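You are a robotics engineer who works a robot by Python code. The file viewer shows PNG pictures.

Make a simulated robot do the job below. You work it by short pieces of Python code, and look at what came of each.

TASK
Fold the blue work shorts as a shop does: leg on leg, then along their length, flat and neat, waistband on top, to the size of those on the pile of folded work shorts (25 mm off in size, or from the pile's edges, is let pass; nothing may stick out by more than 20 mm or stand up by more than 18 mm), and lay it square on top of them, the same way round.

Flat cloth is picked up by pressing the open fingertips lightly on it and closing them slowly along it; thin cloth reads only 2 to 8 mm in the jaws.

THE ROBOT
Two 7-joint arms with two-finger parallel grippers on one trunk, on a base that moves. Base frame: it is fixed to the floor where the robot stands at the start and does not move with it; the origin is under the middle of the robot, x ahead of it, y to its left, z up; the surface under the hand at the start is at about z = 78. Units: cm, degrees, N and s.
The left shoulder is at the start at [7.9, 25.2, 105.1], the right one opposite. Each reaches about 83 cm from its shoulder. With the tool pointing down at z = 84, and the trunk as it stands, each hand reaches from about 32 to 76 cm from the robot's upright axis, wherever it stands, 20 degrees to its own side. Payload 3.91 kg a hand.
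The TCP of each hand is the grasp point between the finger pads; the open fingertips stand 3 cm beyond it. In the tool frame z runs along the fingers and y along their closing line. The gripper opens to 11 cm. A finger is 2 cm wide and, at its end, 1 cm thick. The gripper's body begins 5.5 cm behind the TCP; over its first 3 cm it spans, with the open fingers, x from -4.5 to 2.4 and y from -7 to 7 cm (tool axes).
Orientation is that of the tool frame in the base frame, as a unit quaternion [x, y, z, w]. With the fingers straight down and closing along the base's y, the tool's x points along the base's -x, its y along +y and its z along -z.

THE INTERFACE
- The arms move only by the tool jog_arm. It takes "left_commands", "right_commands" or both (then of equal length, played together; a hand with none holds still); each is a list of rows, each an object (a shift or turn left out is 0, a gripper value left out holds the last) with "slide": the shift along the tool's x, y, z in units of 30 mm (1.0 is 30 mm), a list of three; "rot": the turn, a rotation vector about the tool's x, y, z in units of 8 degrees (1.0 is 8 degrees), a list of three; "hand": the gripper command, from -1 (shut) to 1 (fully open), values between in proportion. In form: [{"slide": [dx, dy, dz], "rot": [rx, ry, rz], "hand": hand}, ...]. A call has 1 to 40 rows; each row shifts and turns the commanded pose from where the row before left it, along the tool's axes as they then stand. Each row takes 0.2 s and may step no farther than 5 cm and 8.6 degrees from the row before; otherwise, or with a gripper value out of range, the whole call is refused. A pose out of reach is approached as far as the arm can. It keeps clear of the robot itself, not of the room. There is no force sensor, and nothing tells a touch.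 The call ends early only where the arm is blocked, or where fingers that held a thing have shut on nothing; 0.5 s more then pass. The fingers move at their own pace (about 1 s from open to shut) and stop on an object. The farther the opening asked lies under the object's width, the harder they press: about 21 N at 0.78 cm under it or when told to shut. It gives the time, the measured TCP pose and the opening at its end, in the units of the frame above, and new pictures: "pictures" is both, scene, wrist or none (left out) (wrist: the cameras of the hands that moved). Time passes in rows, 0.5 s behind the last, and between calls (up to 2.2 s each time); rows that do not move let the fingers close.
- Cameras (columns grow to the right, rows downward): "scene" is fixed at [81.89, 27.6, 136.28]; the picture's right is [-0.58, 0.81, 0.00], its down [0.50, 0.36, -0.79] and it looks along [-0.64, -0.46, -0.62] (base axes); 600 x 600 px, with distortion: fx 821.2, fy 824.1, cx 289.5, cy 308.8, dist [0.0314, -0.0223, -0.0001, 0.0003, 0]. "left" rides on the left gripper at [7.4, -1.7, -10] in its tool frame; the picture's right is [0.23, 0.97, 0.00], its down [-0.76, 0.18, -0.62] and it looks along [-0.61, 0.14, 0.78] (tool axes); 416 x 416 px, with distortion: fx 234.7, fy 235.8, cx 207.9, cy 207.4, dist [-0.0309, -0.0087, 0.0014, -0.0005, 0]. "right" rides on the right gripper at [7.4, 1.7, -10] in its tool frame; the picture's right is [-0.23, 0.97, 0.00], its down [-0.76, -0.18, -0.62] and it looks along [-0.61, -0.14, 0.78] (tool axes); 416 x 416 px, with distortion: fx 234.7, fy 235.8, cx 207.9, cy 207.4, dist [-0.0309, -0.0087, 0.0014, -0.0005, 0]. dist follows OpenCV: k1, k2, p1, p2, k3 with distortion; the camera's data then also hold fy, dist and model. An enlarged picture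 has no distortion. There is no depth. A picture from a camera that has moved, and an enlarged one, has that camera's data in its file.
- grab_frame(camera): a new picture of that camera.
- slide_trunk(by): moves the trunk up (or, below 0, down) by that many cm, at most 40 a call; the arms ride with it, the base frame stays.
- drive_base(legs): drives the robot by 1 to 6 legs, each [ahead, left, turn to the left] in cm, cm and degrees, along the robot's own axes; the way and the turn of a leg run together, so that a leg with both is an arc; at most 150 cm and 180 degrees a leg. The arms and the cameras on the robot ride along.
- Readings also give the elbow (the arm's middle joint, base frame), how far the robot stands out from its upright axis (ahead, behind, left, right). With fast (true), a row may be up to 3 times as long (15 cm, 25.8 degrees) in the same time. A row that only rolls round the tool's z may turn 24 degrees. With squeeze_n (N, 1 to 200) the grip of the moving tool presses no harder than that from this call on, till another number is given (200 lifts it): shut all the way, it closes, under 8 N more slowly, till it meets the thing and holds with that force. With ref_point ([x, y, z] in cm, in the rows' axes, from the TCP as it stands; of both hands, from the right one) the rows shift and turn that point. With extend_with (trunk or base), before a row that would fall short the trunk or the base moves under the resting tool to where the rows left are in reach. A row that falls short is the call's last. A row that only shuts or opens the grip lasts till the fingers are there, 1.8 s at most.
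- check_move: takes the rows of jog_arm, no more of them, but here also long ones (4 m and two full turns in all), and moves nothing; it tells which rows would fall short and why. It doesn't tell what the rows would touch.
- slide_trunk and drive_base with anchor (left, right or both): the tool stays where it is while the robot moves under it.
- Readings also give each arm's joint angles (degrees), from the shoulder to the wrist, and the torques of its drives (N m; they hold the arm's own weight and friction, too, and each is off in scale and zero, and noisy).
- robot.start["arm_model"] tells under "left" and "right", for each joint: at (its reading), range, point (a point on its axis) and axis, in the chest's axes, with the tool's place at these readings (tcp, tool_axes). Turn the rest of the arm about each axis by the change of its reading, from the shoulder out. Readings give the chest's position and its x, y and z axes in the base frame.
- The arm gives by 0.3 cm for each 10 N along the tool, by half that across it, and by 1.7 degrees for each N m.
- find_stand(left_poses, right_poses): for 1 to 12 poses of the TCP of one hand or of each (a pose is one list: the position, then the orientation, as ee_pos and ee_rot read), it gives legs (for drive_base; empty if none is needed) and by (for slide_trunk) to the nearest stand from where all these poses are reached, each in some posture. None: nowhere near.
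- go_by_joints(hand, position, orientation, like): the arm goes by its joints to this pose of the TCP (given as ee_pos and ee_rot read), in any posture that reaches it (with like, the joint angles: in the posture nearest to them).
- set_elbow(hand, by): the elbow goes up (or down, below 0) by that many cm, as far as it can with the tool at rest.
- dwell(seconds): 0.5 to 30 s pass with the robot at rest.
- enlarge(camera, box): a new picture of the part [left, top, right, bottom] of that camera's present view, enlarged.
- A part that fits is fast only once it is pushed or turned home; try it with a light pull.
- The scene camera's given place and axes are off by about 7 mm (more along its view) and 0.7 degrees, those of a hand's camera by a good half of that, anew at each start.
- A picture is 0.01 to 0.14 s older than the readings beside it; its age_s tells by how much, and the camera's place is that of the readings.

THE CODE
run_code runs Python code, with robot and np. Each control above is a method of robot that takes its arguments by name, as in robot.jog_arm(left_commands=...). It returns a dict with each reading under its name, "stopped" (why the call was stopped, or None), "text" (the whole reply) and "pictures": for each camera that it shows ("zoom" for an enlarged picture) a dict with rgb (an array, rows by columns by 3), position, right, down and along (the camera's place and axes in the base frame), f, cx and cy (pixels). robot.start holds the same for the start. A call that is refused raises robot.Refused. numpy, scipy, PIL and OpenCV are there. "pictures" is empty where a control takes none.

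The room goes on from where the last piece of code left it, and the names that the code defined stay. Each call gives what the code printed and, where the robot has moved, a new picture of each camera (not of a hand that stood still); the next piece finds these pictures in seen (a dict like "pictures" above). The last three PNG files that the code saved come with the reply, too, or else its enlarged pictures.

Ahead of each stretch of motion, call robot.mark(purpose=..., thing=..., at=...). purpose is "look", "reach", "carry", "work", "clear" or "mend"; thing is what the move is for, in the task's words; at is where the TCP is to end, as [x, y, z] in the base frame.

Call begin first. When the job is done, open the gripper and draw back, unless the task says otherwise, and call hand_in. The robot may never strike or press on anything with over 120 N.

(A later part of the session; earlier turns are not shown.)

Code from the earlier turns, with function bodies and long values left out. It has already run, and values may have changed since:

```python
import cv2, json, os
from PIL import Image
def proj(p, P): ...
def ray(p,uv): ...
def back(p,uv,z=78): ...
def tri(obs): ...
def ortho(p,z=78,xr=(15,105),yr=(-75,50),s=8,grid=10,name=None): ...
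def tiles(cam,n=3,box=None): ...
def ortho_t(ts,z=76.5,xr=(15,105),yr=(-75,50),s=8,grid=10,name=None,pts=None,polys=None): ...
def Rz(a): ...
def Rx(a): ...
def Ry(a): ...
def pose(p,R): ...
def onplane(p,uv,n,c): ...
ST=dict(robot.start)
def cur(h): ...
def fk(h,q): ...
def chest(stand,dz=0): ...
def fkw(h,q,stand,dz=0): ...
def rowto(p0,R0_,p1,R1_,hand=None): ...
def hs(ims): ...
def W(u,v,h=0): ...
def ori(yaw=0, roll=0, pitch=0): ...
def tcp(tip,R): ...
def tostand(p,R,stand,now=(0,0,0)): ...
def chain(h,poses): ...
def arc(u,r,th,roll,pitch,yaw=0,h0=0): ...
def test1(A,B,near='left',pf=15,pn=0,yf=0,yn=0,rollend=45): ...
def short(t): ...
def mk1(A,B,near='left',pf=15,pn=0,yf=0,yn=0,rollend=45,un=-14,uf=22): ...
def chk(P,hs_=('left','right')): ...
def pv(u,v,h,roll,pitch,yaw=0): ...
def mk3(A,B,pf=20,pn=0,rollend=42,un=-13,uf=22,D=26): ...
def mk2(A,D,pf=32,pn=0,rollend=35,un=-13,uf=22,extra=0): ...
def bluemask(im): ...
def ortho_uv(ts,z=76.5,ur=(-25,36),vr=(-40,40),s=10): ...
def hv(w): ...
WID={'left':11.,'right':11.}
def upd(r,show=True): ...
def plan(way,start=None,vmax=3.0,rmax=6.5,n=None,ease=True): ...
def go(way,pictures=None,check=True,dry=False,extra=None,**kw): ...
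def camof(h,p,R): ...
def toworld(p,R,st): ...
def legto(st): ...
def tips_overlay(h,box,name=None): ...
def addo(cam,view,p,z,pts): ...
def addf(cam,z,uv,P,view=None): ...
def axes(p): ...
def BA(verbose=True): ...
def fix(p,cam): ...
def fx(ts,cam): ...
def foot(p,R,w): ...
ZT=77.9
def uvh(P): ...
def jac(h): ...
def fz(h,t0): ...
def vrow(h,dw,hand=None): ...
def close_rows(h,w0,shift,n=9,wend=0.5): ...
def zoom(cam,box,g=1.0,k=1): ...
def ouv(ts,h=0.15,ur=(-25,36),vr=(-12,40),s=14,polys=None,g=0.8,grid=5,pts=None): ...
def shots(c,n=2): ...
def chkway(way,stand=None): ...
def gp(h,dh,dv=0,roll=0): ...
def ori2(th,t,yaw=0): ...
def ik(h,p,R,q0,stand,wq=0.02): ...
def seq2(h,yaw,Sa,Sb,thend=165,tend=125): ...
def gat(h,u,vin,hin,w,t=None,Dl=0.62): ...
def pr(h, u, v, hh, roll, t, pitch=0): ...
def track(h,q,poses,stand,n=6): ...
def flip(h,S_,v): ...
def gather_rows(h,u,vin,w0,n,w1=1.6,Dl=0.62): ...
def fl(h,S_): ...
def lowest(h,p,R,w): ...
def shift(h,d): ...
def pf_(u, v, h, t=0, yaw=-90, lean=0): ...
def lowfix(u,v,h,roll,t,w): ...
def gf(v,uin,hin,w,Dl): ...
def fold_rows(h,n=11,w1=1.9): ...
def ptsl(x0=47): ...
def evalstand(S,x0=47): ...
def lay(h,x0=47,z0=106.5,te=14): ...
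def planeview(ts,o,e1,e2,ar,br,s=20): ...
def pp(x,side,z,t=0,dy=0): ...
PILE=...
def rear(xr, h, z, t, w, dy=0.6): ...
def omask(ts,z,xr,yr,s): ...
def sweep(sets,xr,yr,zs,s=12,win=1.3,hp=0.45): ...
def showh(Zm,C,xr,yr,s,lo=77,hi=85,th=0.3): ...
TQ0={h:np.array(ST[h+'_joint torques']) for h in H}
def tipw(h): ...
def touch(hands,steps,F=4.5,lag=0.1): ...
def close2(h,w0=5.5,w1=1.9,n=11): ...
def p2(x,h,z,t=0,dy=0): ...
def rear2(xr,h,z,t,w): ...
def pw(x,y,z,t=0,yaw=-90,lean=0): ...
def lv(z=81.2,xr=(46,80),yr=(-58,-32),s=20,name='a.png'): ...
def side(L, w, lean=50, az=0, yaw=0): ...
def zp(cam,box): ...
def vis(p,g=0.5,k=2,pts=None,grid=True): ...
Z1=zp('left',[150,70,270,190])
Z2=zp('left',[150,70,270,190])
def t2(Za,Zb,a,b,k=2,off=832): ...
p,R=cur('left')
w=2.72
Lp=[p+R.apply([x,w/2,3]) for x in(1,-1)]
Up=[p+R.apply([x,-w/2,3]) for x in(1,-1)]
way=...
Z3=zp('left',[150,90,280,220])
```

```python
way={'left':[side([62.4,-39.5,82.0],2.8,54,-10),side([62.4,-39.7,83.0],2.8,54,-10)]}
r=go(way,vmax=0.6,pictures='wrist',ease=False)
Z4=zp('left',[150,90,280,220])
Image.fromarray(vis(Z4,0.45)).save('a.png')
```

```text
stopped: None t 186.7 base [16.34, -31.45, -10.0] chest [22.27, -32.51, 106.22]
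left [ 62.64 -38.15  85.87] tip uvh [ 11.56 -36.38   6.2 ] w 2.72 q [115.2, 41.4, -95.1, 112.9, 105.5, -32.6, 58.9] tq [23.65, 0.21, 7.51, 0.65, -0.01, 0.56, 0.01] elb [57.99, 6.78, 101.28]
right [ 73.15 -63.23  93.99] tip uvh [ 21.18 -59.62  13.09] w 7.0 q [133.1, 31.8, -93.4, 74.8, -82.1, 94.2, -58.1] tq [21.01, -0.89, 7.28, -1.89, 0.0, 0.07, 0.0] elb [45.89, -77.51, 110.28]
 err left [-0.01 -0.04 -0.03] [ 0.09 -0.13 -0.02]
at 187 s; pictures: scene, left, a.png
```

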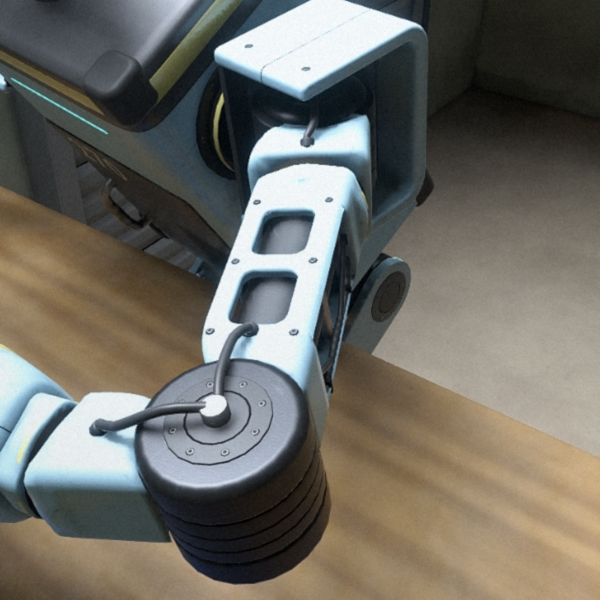

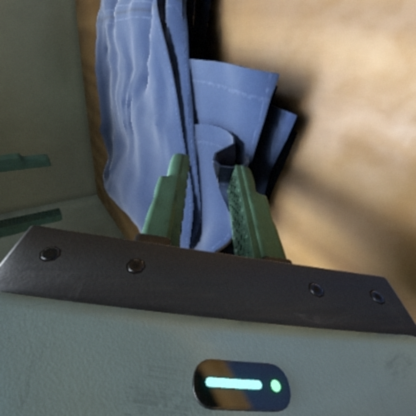

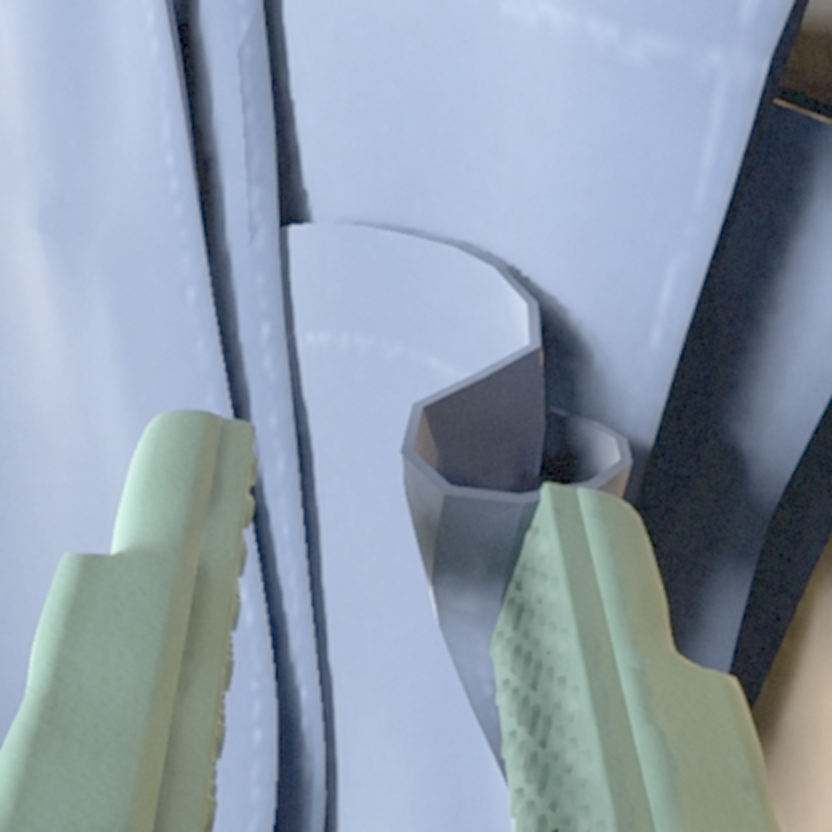

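```python
way={'left':[side([62.4,-38.0,83.0],2.8,57,-10),side([62.4,-36.2,81.4],3.0,68,-10)]}
print([round(lowest('left',*a)[0]+ZT,2) for a in way['left']],round(lowest('left',*side([62.4,-40,80.2],3.0,68,-10))[0]+ZT,2))
r=go(way,vmax=1.0,pictures='wrist')
Z5=zp('left',[140,70,290,220])
Image.fromarray(hs([vis(Z5,0.45),zoom('left',[0,0,416,416],0.6,2)])).save('a.png')
for n,(a,b) in {'Z4 corner':(Z4,(630,460))}.items(): print(n,[back(a,[np.array(b)/2],z)[0].round(2) for z in(80.5,81,81.5)])
```

```text
[np.float64(82.16), np.float64(80.47)] 79.27
stopped: None t 188.5 base [16.34, -31.45, -10.0] chest [22.27, -32.5, 106.22]
left [ 62.8  -33.95  83.92] tip uvh [ 11.88 -32.54   4.9 ] w 3.04 q [95.6, 50.1, -81.4, 112.4, 123.5, -30.9, 29.5] tq [21.65, 3.26, 7.69, 2.02, 0.21, 0.3, -0.05] elb [53.3, 11.59, 94.69]
right [ 73.15 -63.23  93.99] tip uvh [ 21.18 -59.62  13.09] w 7.0 q [133.1, 31.8, -93.4, 74.8, -82.0, 94.2, -58.1] tq [20.85, -1.57, 7.3, -1.53, -0.08, 0.06, 0.04] elb [45.89, -77.51, 110.28]
 err left [0.06 0.06 0.01] [-0.07  0.18  0.24]
Z4 corner [array([ 61.85, -40.63,  80.5 ]), array([ 61.63, -40.21,  81.  ]), array([ 61.42, -39.8 ,  81.5 ])]
at 188 s; pictures: scene, left, a.png
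```

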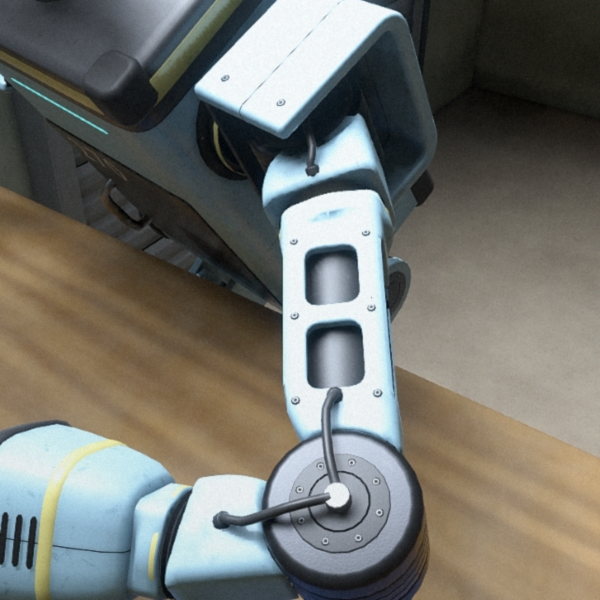

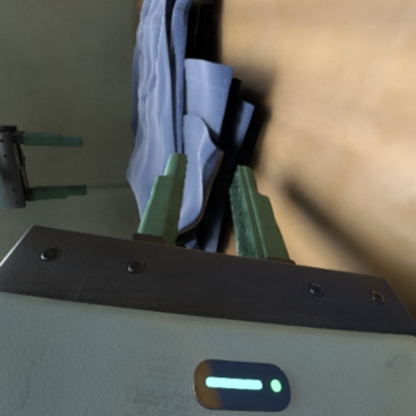

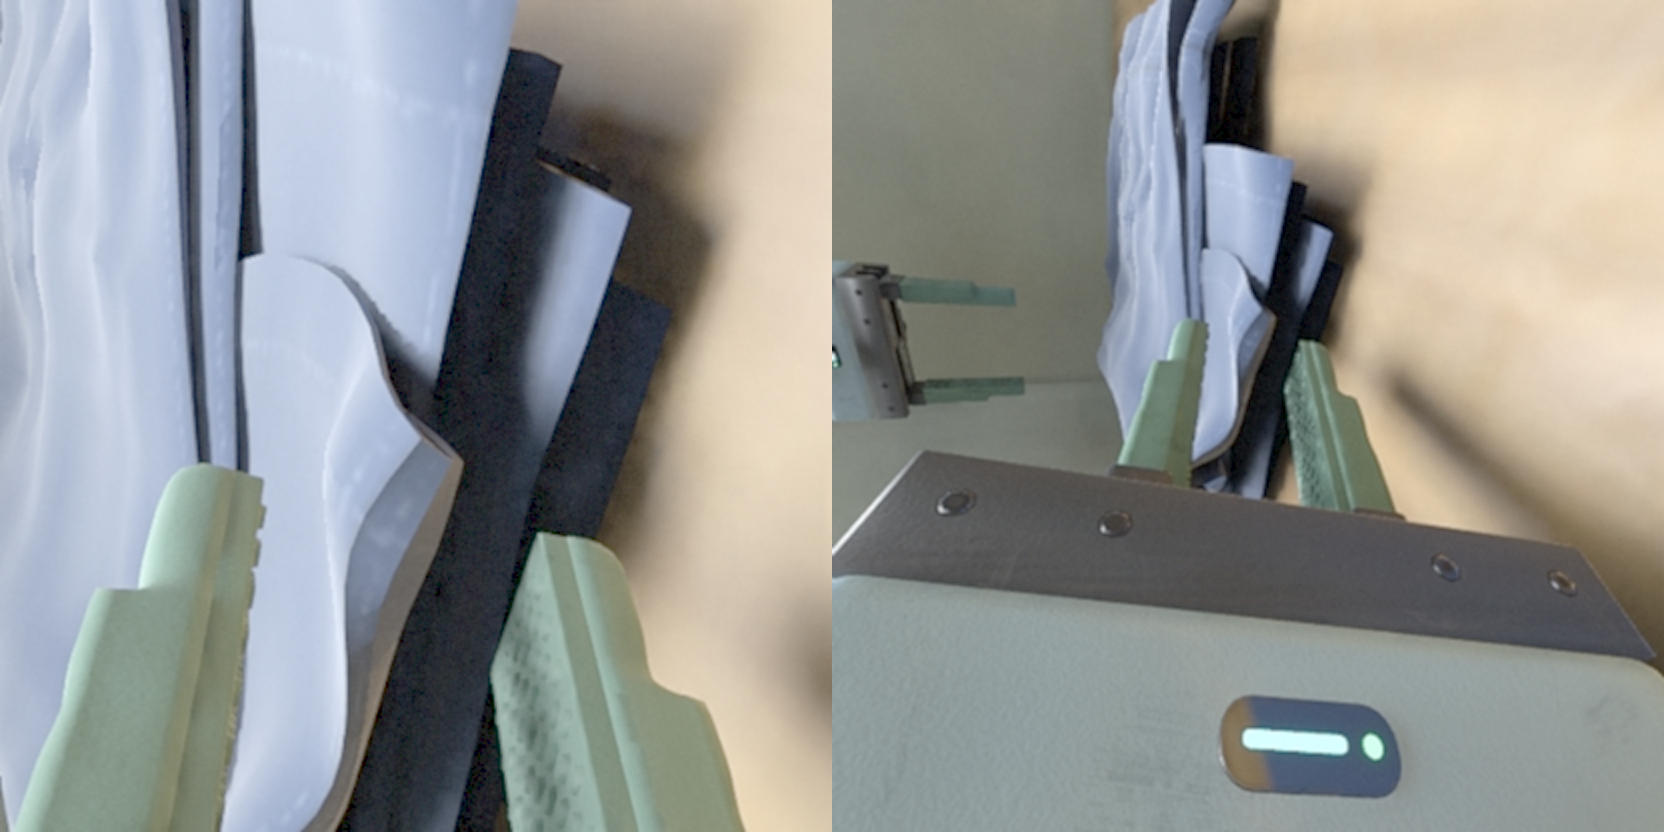

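```python
print(Z5['position'],Z1['position'])
for n,a,b in[('corner',(471,573),(463,461)),('pile top hem',(526,43),(562,66)),('pile mid',(650,206),(631,207)),('pile low',(677,341),(672,311)),('inner hem at waist',(80,305),(243,259)),('stitch',(433,58),(479,62))]:
    print(n,*t2(Z1,Z5,a,b,off=0))
# pile hems also seen from above in TH
for P in ([56.79,-40.39,79.78],[58,-38.4,79.57]): print([back(Z5,[np.array(q)/2],z)[0].round(2) for q in[(631,207)] for z in (79,79.3,79.6)])
# outer leg's left edge under the corner
print([[back(Z5,[np.array(q)/2],z)[0].round(2).tolist() for z in (80.4,80.8,81.2)] for q in[(437,395),(470,200),(512,30)]])
print([[back(Z5,[np.array(q)/2],z)[0].round(2).tolist() for z in (80.6,81,81.4)] for q in[(463,461),(440,540),(400,640)]])
```

```text
[ 56.73733247 -24.20057323  89.53058988] [ 56.43758825 -26.0881439   92.41817023]
corner [ 61.49 -38.2   81.32] [0.1 0.1]
pile top hem [ 56.83 -40.31  79.87] [0.02 0.02]
pile mid [ 58.08 -38.3   79.68] [0.08 0.08]
pile low [ 59.43 -38.93  78.17] [0.01 0.01]
inner hem at waist [ 60.63 -46.05  81.78] [0. 0.]
stitch [ 57.02 -40.26  81.09] [0.03 0.03]
[array([ 58.26, -39.27,  79.  ]), array([ 58.22, -38.84,  79.3 ]), array([ 58.17, -38.41,  79.6 ])]
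[array([ 58.26, -39.27,  79.  ]), array([ 58.22, -38.84,  79.3 ]), array([ 58.17, -38.41,  79.6 ])]
[[[61.3, -40.87, 80.4], [61.1, -40.14, 80.8], [60.9, -39.41, 81.2]], [[58.65, -41.04, 80.4], [58.57, -40.3, 80.8], [58.49, -39.56, 81.2]], [[56.57, -40.82, 80.4], [56.58, -40.09, 80.8], [56.59, -39.36, 81.2]]]
[[[61.79, -39.39, 80.6], [61.56, -38.71, 81.0], [61.33, -38.03, 81.4]], [[63.03, -39.55, 80.6], [62.75, -38.87, 81.0], [62.47, -38.18, 81.4]], [[64.93, -40.12, 80.6], [64.56, -39.41, 81.0], [64.2, -38.69, 81.4]]]
at 188 s; pictures: none, as the robot has not moved
```

```python
LN=70
way={'left':[side([62.1,-37.8,80.55],3.0,LN,-10),side([62.0,-39.45,80.5],3.0,LN,-10),side([62.0,-39.6,81.0],2.9,LN,-10)]}
print([round(lowest('left',*a)[0]+ZT,2) for a in way['left']])
r=go(way,vmax=0.7,pictures='wrist',ease=False)
Z6=zp('left',[150,90,280,220])
Image.fromarray(vis(Z6,0.45)).save('a.png')
```

```text
[np.float64(79.6), np.float64(79.55), np.float64(80.01)]
stopped: None t 189.9 base [16.34, -31.45, -10.0] chest [22.26, -32.5, 106.19]
left [ 62.3  -37.29  83.34] tip uvh [ 11.17 -35.88   4.42] w 3.04 q [95.8, 45.1, -83.3, 110.4, 123.4, -27.3, 29.2] tq [22.62, 1.87, 7.54, 1.67, 0.12, 0.28, 0.04] elb [54.7, 9.11, 93.71]
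right [ 73.15 -63.22  94.  ] tip uvh [ 21.18 -59.61  13.1 ] w 7.0 q [133.3, 31.7, -93.4, 74.8, -82.0, 94.3, -58.1] tq [20.87, -0.79, 7.16, -1.83, -0.01, 0.14, -0.01] elb [45.89, -77.51, 110.28]
 err left [-0.06  0.01 -0.05] [-0.14  0.12 -0.24]
at 190 s; pictures: scene, left, a.png
```

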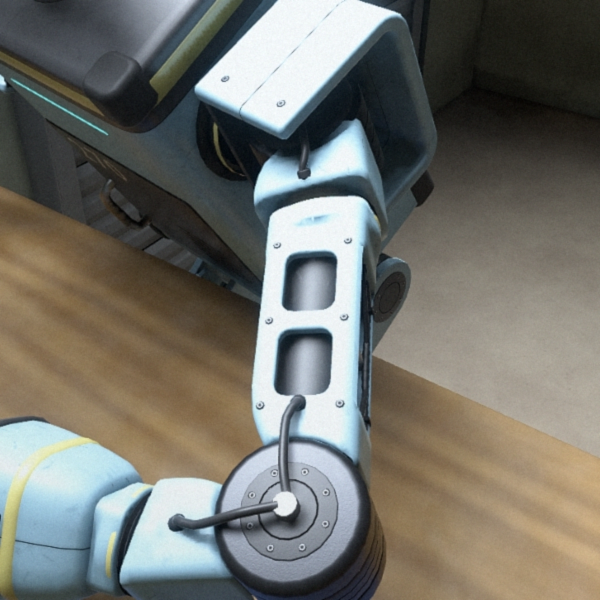

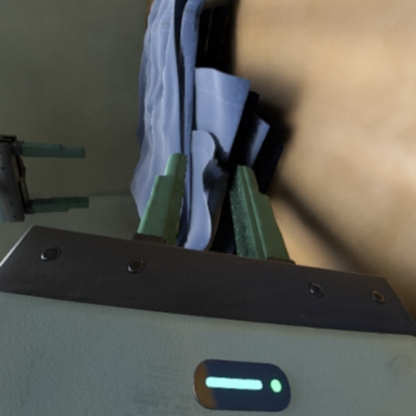

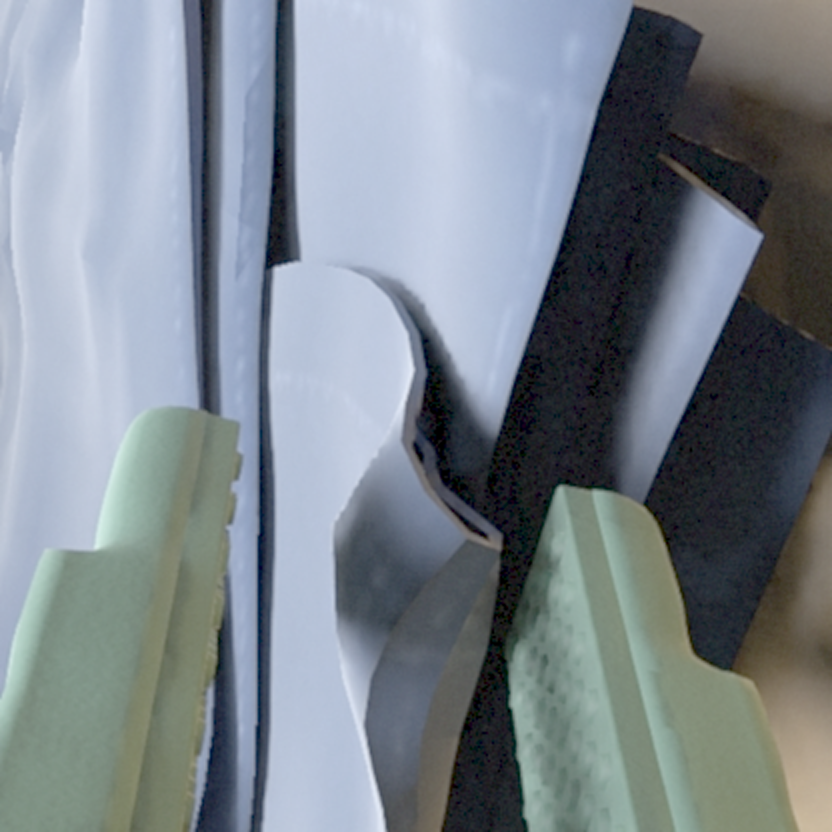

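```python
print(t2(Z5,Z6,(463,461),(501,545),off=0),t2(Z1,Z6,(471,573),(501,545),off=0))
print(proj(Z6,np.array([61.5,-38.3,81.25]))*2)
p,R=cur('left'); w=3.04
X=t2(Z1,Z6,(471,573),(501,545),off=0)[0]; print('tool',R.inv().apply(X-p))
print(proj(Z6,np.array([p+R.apply([x,w/2,z]) for x in(1,-1) for z in (3,2,1)]))*2)
for xt in(1,0.5,0,-0.5,-1):
    d=R.inv().apply(ray(Z6,[(250.5,272.5)])[0]); o=R.inv().apply(Z6['position']-p); print(xt,(o+d*(xt-o[0])/d[0]).round(2),(p+R.apply(o+d*(xt-o[0])/d[0])).round(2))
print(t2(Z5,Z6,(562,66),(703,37),off=0),t2(Z5,Z6,(631,207),(763,235),off=0),t2(Z5,Z6,(243,259),(272,267),off=0))
```

```text
(array([ 62.14, -40.56,  80.32]), array([0.34, 0.34])) (array([ 60.49, -36.25,  83.23]), array([0.25, 0.25]))
[567.65836951 583.94247458]
tool [ 1.95071718  0.35870419 -0.6601771 ]
[[560.21049378 485.23916371]
 [570.73190829 536.42361631]
 [582.50643961 593.70421668]
 [502.89147126 647.25077535]
 [509.6082679  702.72526978]
 [517.05766294 764.25034584]]
1 [1.   0.81 1.56] [ 61.12 -38.31  82.05]
0.5 [0.5  1.02 2.47] [ 61.49 -39.16  81.55]
0 [0.   1.23 3.38] [ 61.86 -40.02  81.04]
-0.5 [-0.5   1.44  4.29] [ 62.23 -40.87  80.53]
-1 [-1.    1.65  5.19] [ 62.6  -41.72  80.02]
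(array([ 56.89, -42.08,  78.83]), array([0.04, 0.04])) (array([ 58.57, -41.26,  77.8 ]), array([0.19, 0.19])) (array([ 60.68, -46.32,  81.7 ]), array([0.01, 0.01]))
at 190 s; pictures: none, as the robot has not moved
```

```python
p,R=cur('left'); c=R.apply([0,1,0])
n=7; ws=np.linspace(3.0,0.4,n+1)
rows=[vrow('left',c*(ws[i]-ws[i+1])/2+np.array([0,-0.03,0.03]),hv(ws[i+1])) for i in range(n)]+[{'hand':-1.0},{'hand':-1.0}]
r=upd(robot.jog_arm(left_commands=rows,pictures='wrist')); WID['left']=0
Z7=zp('left',[150,90,280,220])
Image.fromarray(vis(Z7,0.45)).save('a.png')
```

```text
stopped: None t 192.1 base [16.34, -31.45, -10.0] chest [22.27, -32.5, 106.19]
left [ 62.35 -37.14  82.31] tip uvh [ 11.23 -35.74   3.39] w 0.28 q [94.0, 45.0, -82.7, 109.5, 123.6, -27.6, 27.4] tq [20.96, 3.62, 7.17, 1.95, 0.21, 0.34, -0.09] elb [54.4, 9.09, 93.0]
right [ 73.15 -63.23  93.99] tip uvh [ 21.18 -59.62  13.09] w 7.0 q [133.2, 31.8, -93.3, 74.8, -82.0, 94.3, -58.1] tq [21.08, -0.78, 7.31, -1.95, -0.06, 0.1, 0.0] elb [45.89, -77.51, 110.28]
at 192 s; pictures: scene, left, a.png
```

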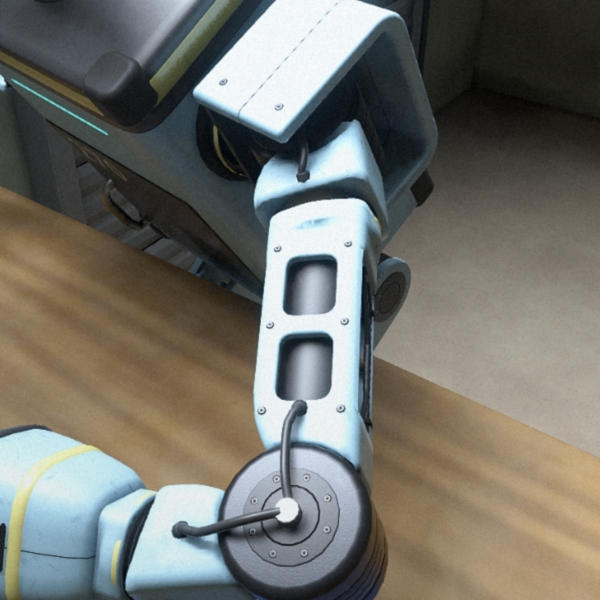

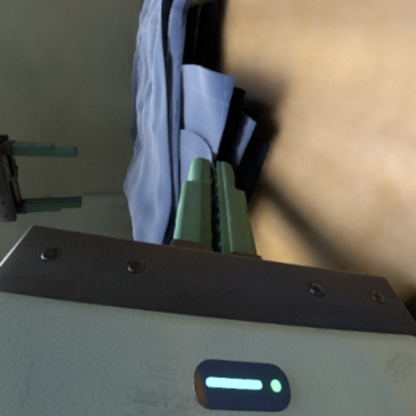

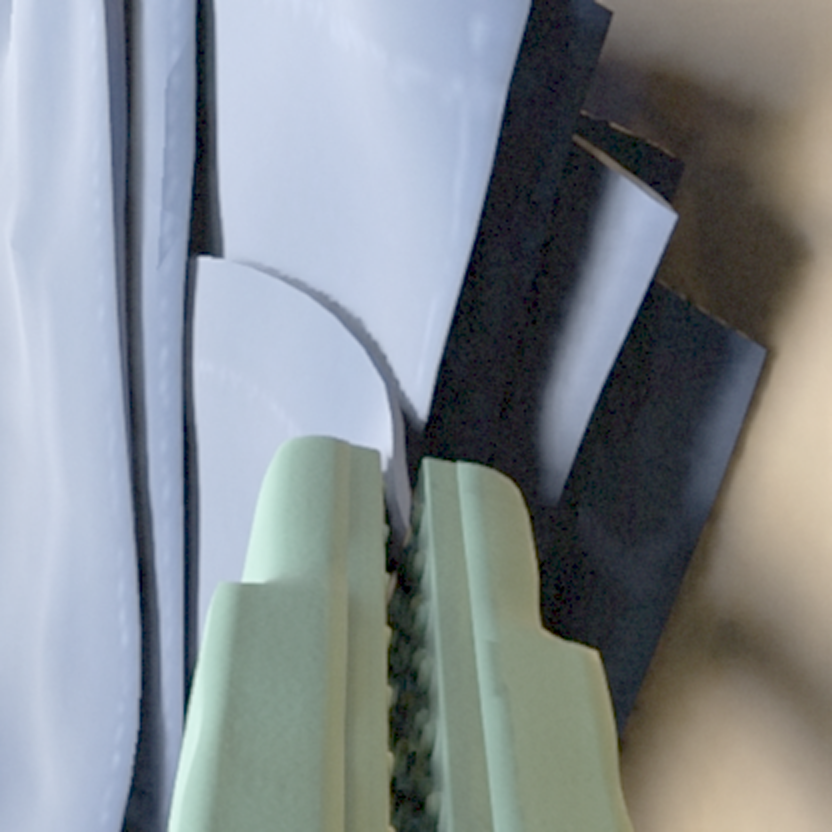

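```python
robot.mark(purpose='mend',thing='blue work shorts: draw the inner leg out to the outer one',at=[float(v) for v in cur('left')[0]+[-5.6,-0.8,1.0]])
way={'left':[shift('left',[-0.8,0.1,0.8]),shift('left',[-4.0,-0.3,1.0])]}
r=go(way,vmax=0.9,pictures='wrist')
Z8=zp('left',[80,0,340,260])
TR=shots('right')
im2=ortho_t(TR,z=82.5,xr=(46,80),yr=(-76,-50),s=24,grid=2,polys=[PILE])
Image.fromarray(hs([vis(Z8,0.5),(255*(im2/255.)**0.6).astype(np.uint8)])).save('a.png')
```

```text
stopped: None t 193.9 base [16.34, -31.45, -10.0] chest [22.28, -32.5, 106.18]
left [ 58.31 -37.41  83.28] tip uvh [  7.18 -35.79   4.36] w 0.28 q [98.8, 47.0, -90.0, 118.3, 117.2, -19.9, 36.1] tq [19.95, 2.95, 7.28, 2.39, 0.17, 0.33, -0.1] elb [54.6, 10.0, 94.91]
right [ 73.15 -63.23  93.99] tip uvh [ 21.18 -59.62  13.09] w 7.0 q [133.3, 31.7, -93.3, 74.8, -82.0, 94.3, -58.1] tq [21.33, -1.03, 7.2, -1.25, 0.0, 0.11, 0.02] elb [45.89, -77.51, 110.28]
 err left [-0.04  0.03 -0.03] [0. 0. 0.]
at 194 s; pictures: scene, left, a.png
```

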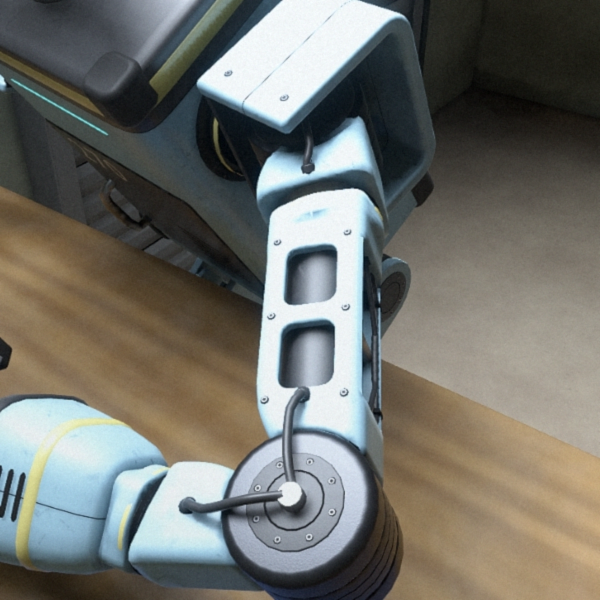

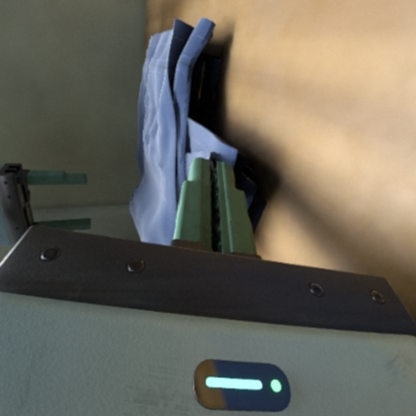

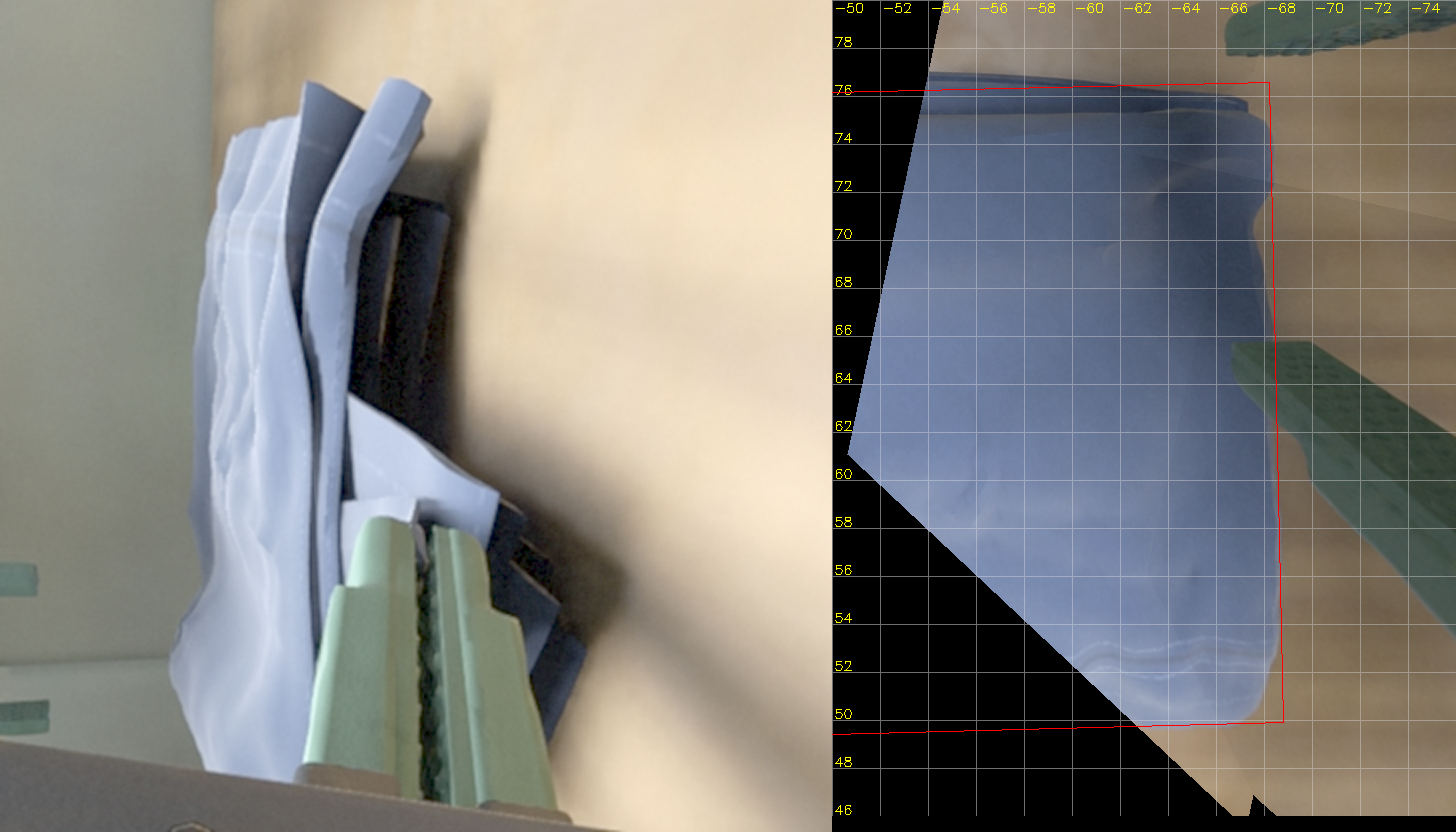

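```python
print('inner',back(Z8,[np.array((342,502))/2],81.8).round(2),'outer',back(Z8,[np.array((350,397))/2],81.1).round(2),back(Z8,[np.array((500,493))/2],81.1).round(2))
def aty(p,uv,y):
    d=ray(p,[np.array(uv)])[0]; return (p['position']+d*(y-p['position'][1])/d[1]).round(2)
for q in[(232,135),(207,250),(194,350),(190,500),(203,580),(178,625),(169,665),(185,730),(207,772)]:
    print(q,[aty(Z8,np.array(q)/2,y).tolist() for y in(-55,-61,-67)])
for q in[(306,82),(388,78),(432,98),(288,180),(312,230)]:
    print(q,[aty(Z8,np.array(q)/2,y).tolist() for y in(-49,-50,-51.5)])
```

```text
inner [[ 58.78 -46.87  81.8 ]] outer [[ 56.29 -49.45  81.1 ]] [[ 55.99 -39.55  81.1 ]]
(232, 135) [[50.01, -55.0, 84.11], [49.51, -61.0, 83.14], [49.0, -67.0, 82.17]]
(207, 250) [[53.24, -55.0, 84.74], [53.44, -61.0, 83.91], [53.63, -67.0, 83.08]]
(194, 350) [[56.34, -55.0, 85.07], [57.21, -61.0, 84.31], [58.08, -67.0, 83.54]]
(190, 500) [[61.72, -55.0, 85.07], [63.76, -61.0, 84.3], [65.8, -67.0, 83.54]]
(203, 580) [[65.08, -55.0, 84.47], [67.85, -61.0, 83.57], [70.62, -67.0, 82.68]]
(178, 625) [[67.16, -55.0, 85.41], [70.38, -61.0, 84.72], [73.6, -67.0, 84.04]]
(169, 665) [[69.11, -55.0, 85.75], [72.75, -61.0, 85.14], [76.4, -67.0, 84.52]]
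(185, 730) [[72.63, -55.0, 85.01], [77.05, -61.0, 84.23], [81.46, -67.0, 83.46]]
(207, 772) [[75.24, -55.0, 83.93], [80.22, -61.0, 82.92], [85.2, -67.0, 81.91]]
(306, 82) [[49.11, -49.0, 83.39], [48.96, -50.0, 83.15], [48.74, -51.5, 82.79]]
(388, 78) [[48.56, -49.0, 81.35], [48.39, -50.0, 81.02], [48.12, -51.5, 80.52]]
(432, 98) [[48.68, -49.0, 80.11], [48.52, -50.0, 79.72], [48.26, -51.5, 79.13]]
(288, 180) [[51.16, -49.0, 83.64], [51.1, -50.0, 83.41], [51.02, -51.5, 83.07]]
(312, 230) [[52.13, -49.0, 82.9], [52.12, -50.0, 82.64], [52.1, -51.5, 82.25]]
at 194 s; pictures: none, as the robot has not moved
```

```python
way={'left':[shift('left',[-1.9,-0.5,-0.1])]}
r=go(way,vmax=0.7)
p,R=cur('left'); c=R.apply([0,1,0]); f=R.apply([0,0,1])
WID['left']=0.3
Lnow=p+3*f+c*0.14; print(Lnow)
way={'left':[side(Lnow+[0,0.1,-0.1],1.8,LN,-10),side(Lnow+[0.3,2.6,-0.2],2.2,LN,-10),side(Lnow+[1,5.0,1.8],2.2,LN,-10)]}
robot.mark(purpose='clear',thing='blue work shorts: inner leg',at=[float(v) for v in way['left'][-1][0]])
rows1,ws=plan({'left':way['left'][:1]},n=3,ease=False); WID.update(ws)
rows2,ws=plan({'left':way['left'][1:]},start={'left':way['left'][0][:2]},vmax=1.3); WID.update(ws)
r=upd(robot.jog_arm(left_commands=rows1['left_commands']+rows2['left_commands'],pictures='wrist'))
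Z9=zp('left',[80,0,340,260]); TJ=shots('left')
Image.fromarray(vis(Z9,0.5,2.4)).save('a.png')
```

```text
stopped: None t 195.4 base [16.34, -31.45, -10.0] chest [22.28, -32.5, 106.18]
left [ 56.45 -37.9   83.24] tip uvh [  5.3  -36.17   4.32] w 0.28 q [101.5, 46.6, -94.5, 121.3, 112.1, -15.5, 41.8] tq [20.26, 1.82, 6.75, 2.77, 0.12, 0.33, -0.07] elb [55.09, 9.7, 95.69]
right [ 73.16 -63.23  93.99] tip uvh [ 21.19 -59.62  13.09] w 7.0 q [133.3, 31.8, -93.3, 74.8, -82.0, 94.3, -58.1] tq [21.39, -0.7, 7.42, -2.18, -0.02, 0.13, 0.03] elb [45.89, -77.51, 110.28]
 err left [0.04 0.01 0.06] [-0.   -0.03  0.16]
[ 56.02033735 -40.64092575  82.09008   ]
stopped: None t 197.8 base [16.34, -31.45, -10.0] chest [22.27, -32.5, 106.18]
left [ 57.3  -33.23  85.93] tip uvh [  6.42 -31.56   7.  ] w 2.16 q [98.7, 55.5, -86.5, 125.0, 119.1, -23.2, 35.7] tq [18.2, 2.68, 6.65, 2.04, 0.19, 0.45, 0.02] elb [52.01, 13.9, 96.49]
right [ 73.15 -63.23  93.99] tip uvh [ 21.18 -59.62  13.09] w 7.0 q [133.3, 31.8, -93.3, 74.8, -82.0, 94.3, -58.1] tq [21.37, -1.08, 7.24, -1.78, 0.0, 0.07, 0.01] elb [45.89, -77.51, 110.28]
at 198 s; pictures: scene, left, a.png
```

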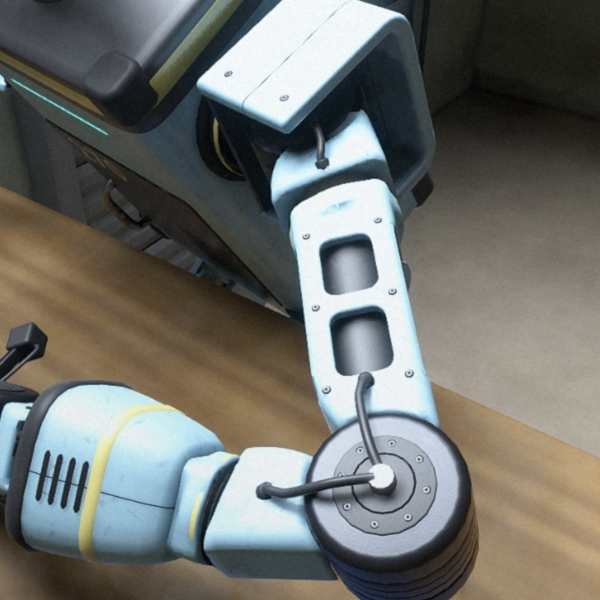

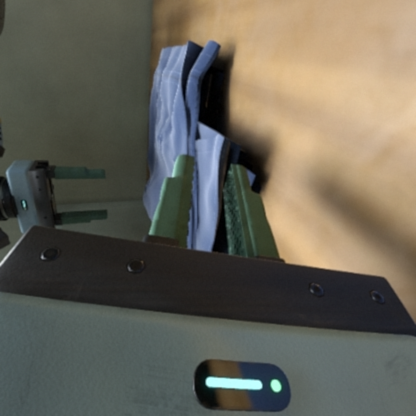

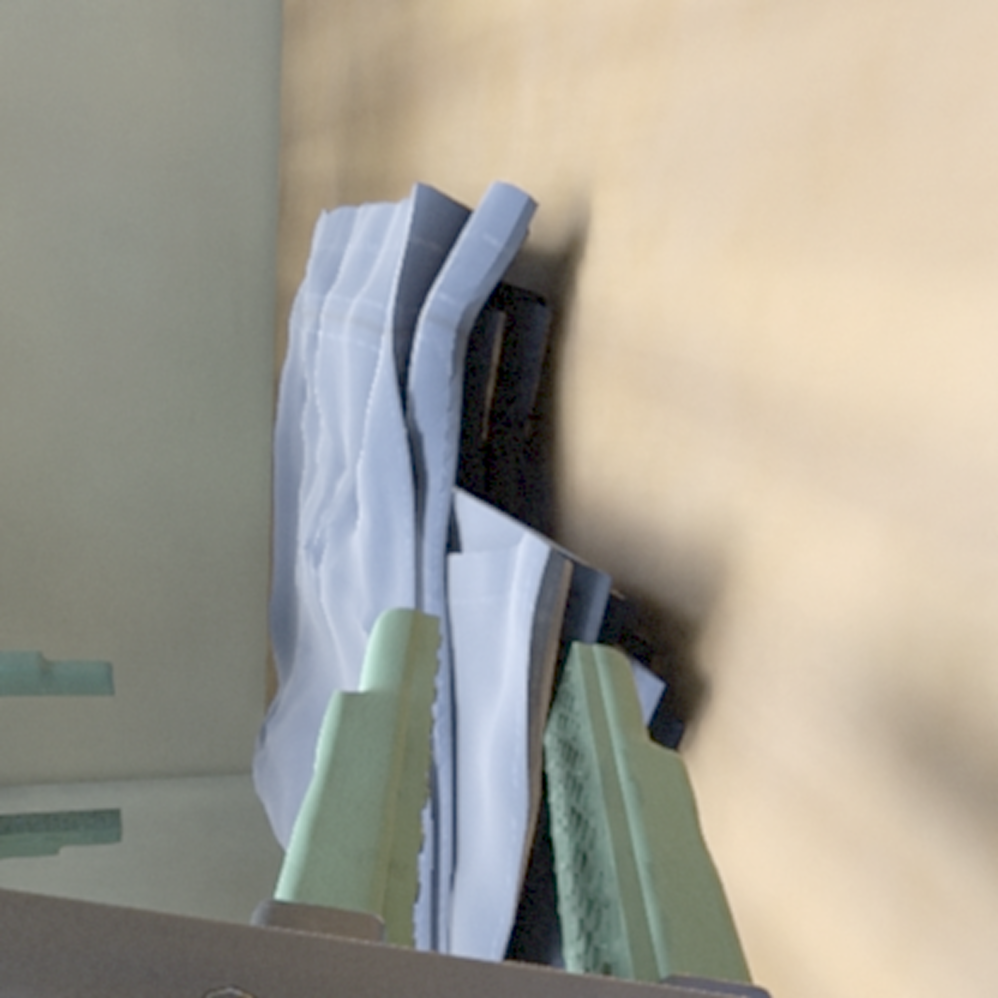

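```python
S0=zp('left',[70,40,250,220])
way={'right':[(*pw(73.4,-66.0,87.3),3.5),(*pw(73.4,-67.0,84.5),2.4),(*pw(73.4,-67.1,81.9),2.4)]}
robot.mark(purpose='work',thing='blue work shorts: press the folds flat',at=[float(v) for v in pw(73.4,-67.1,81.0)[0]])
r=go(way,vmax=2.0)
TQ0['right']=np.array(ST['right_joint torques'])
touch(['right'],[0.4,0.3,0.25,0.2,0.2],F=9,lag=0.3)
S1=zp('left',[70,40,250,220])
Image.fromarray(hs([vis(S0,0.55),vis(S1,0.55)])).save('a.png')
Image.fromarray(zoom('right',[60,20,340,300],0.5,2)).save('b.png')
```

```text
stopped: None t 199.8 base [16.34, -31.45, -10.0] chest [22.27, -32.51, 106.18]
left [ 57.38 -33.19  85.89] tip uvh [  6.5  -31.52   6.96] w 2.16 q [98.5, 55.5, -86.2, 124.8, 119.4, -23.4, 35.4] tq [18.0, 3.66, 6.95, 1.66, 0.11, 0.42, -0.05] elb [52.0, 14.0, 96.41]
right [ 73.44 -67.14  84.94] tip uvh [ 21.25 -63.56   4.04] w 2.36 q [125.0, 35.2, -95.6, 74.1, -87.4, 86.2, -62.4] tq [20.62, -0.84, 6.98, -1.12, -0.08, 0.03, 0.08] elb [45.09, -79.1, 105.81]
 err right [ 0.04 -0.04  0.04] [-0.24 -0.08 -0.07]
right down 0.4 tip [ 73.41 -67.13  81.57] lag 0.03 F -0.2 None
right down 0.7 tip [ 73.41 -67.13  81.25] lag 0.01 F 0.6 None
right down 0.95 tip [ 73.44 -67.13  81.02] lag 0.03 F 1.3 None
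right down 1.15 tip [ 73.42 -67.12  80.83] lag 0.04 F 1.6 None
right down 1.35 tip [ 73.43 -67.09  80.67] lag 0.08 F 2.0 None
at 203 s; pictures: scene, right, a.png, b.png
```

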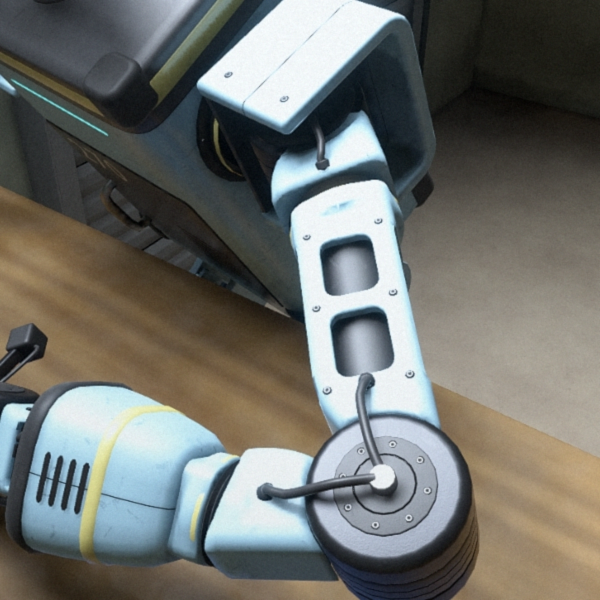

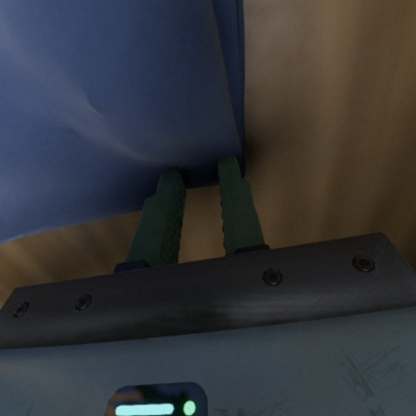

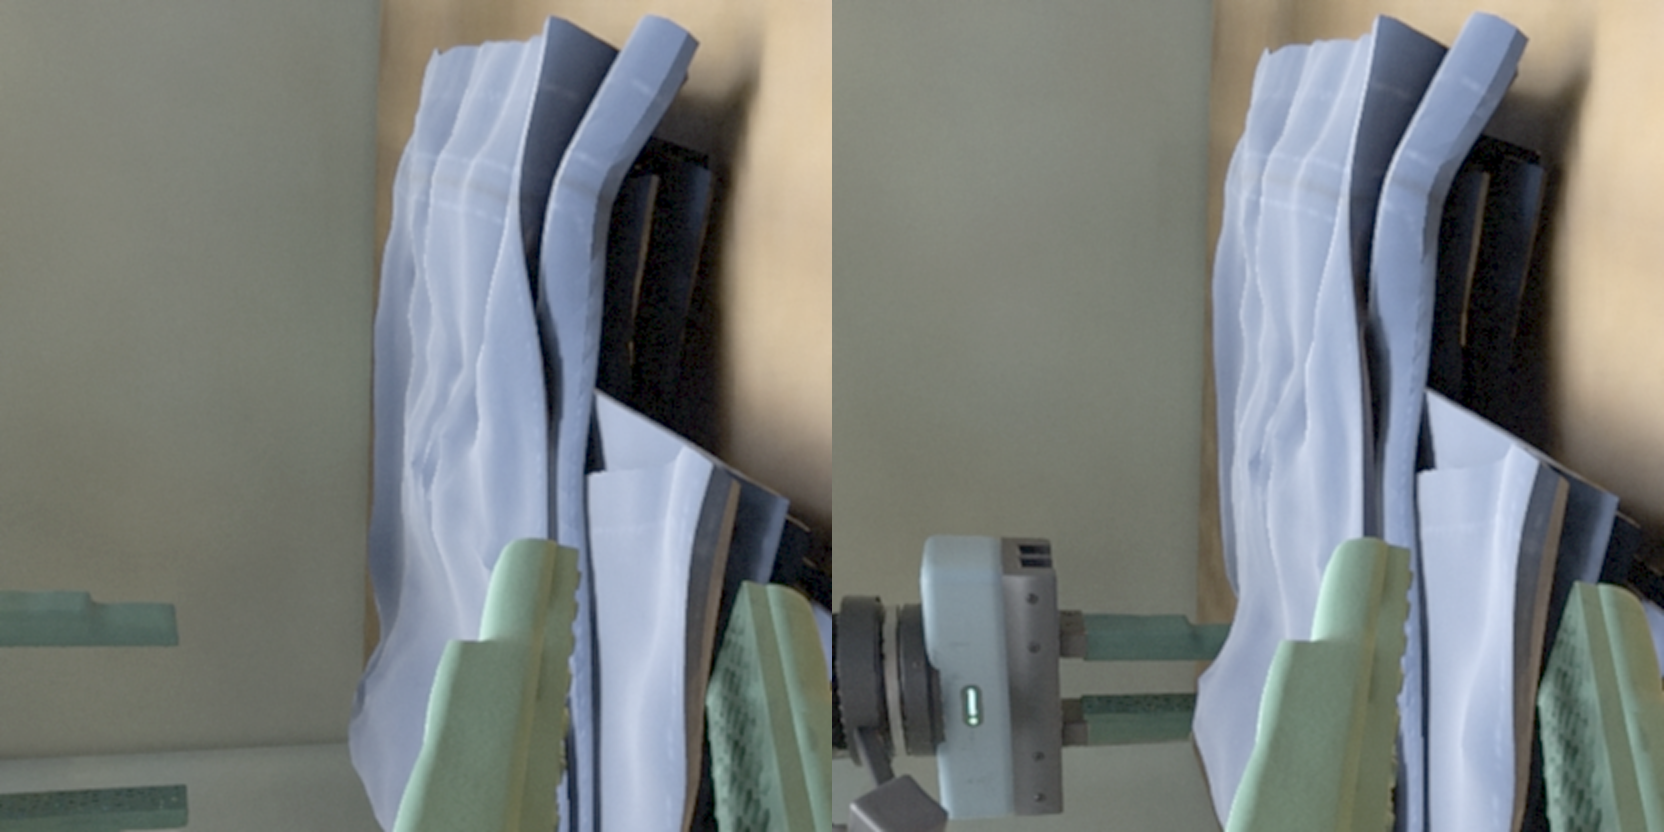

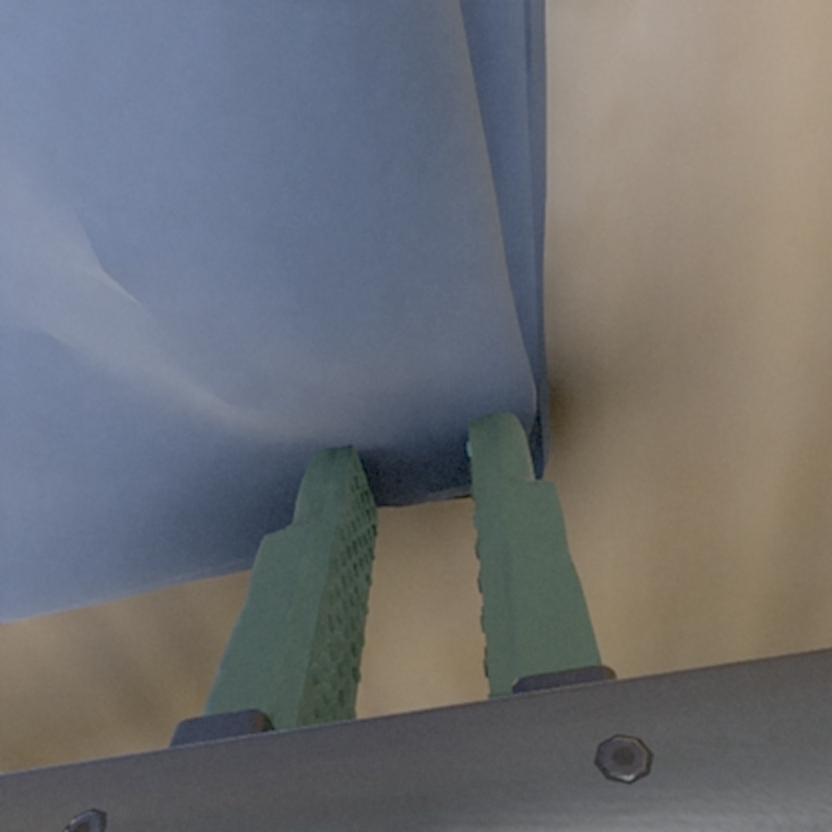

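```python
touch(['right'],[0.3,0.3,0.3,0.25,0.25],F=9,lag=0.25)
S2=zp('left',[70,40,250,220])
r=go({'right':[pw(73.4,-67.0,84.5),pw(73.4,-63.5,87)]},vmax=2.0,pictures='wrist')
S3=zp('left',[70,40,250,220])
Image.fromarray(hs([vis(S2,0.55),vis(S3,0.55)])).save('a.png')
Image.fromarray(zoom('right',[0,0,340,300],0.5,2)).save('b.png')
```

```text
right down 0.3 tip [ 73.46 -67.15  80.5 ] lag 0.13 F 4.0 None
right down 0.6 tip [ 73.39 -67.16  80.22] lag 0.15 F 4.0 None
right down 0.9 tip [ 73.43 -67.19  80.01] lag 0.24 F 6.4 None
right down 1.15 tip [ 73.43 -67.13  79.87] lag 0.35 F 8.9 None
stopped: None t 206.8 base [16.34, -31.45, -10.0] chest [22.3, -32.49, 106.11]
left [ 57.38 -33.24  85.92] tip uvh [  6.49 -31.57   6.99] w 2.16 q [98.7, 55.5, -86.3, 124.8, 119.3, -23.4, 35.6] tq [18.67, 3.11, 6.55, 1.61, 0.16, 0.44, -0.07] elb [52.12, 13.91, 96.41]
right [ 73.36 -63.46  89.57] tip uvh [ 21.38 -59.88   8.67] w 2.36 q [129.2, 32.2, -94.2, 75.8, -85.0, 90.5, -57.8] tq [21.58, -0.8, 7.2, -1.77, 0.07, 0.1, -0.04] elb [46.0, -77.79, 108.0]
 err right [-0.04  0.04 -0.43] [-0.32 -0.17 -0.07]
at 207 s; pictures: scene, right, a.png, b.png
```

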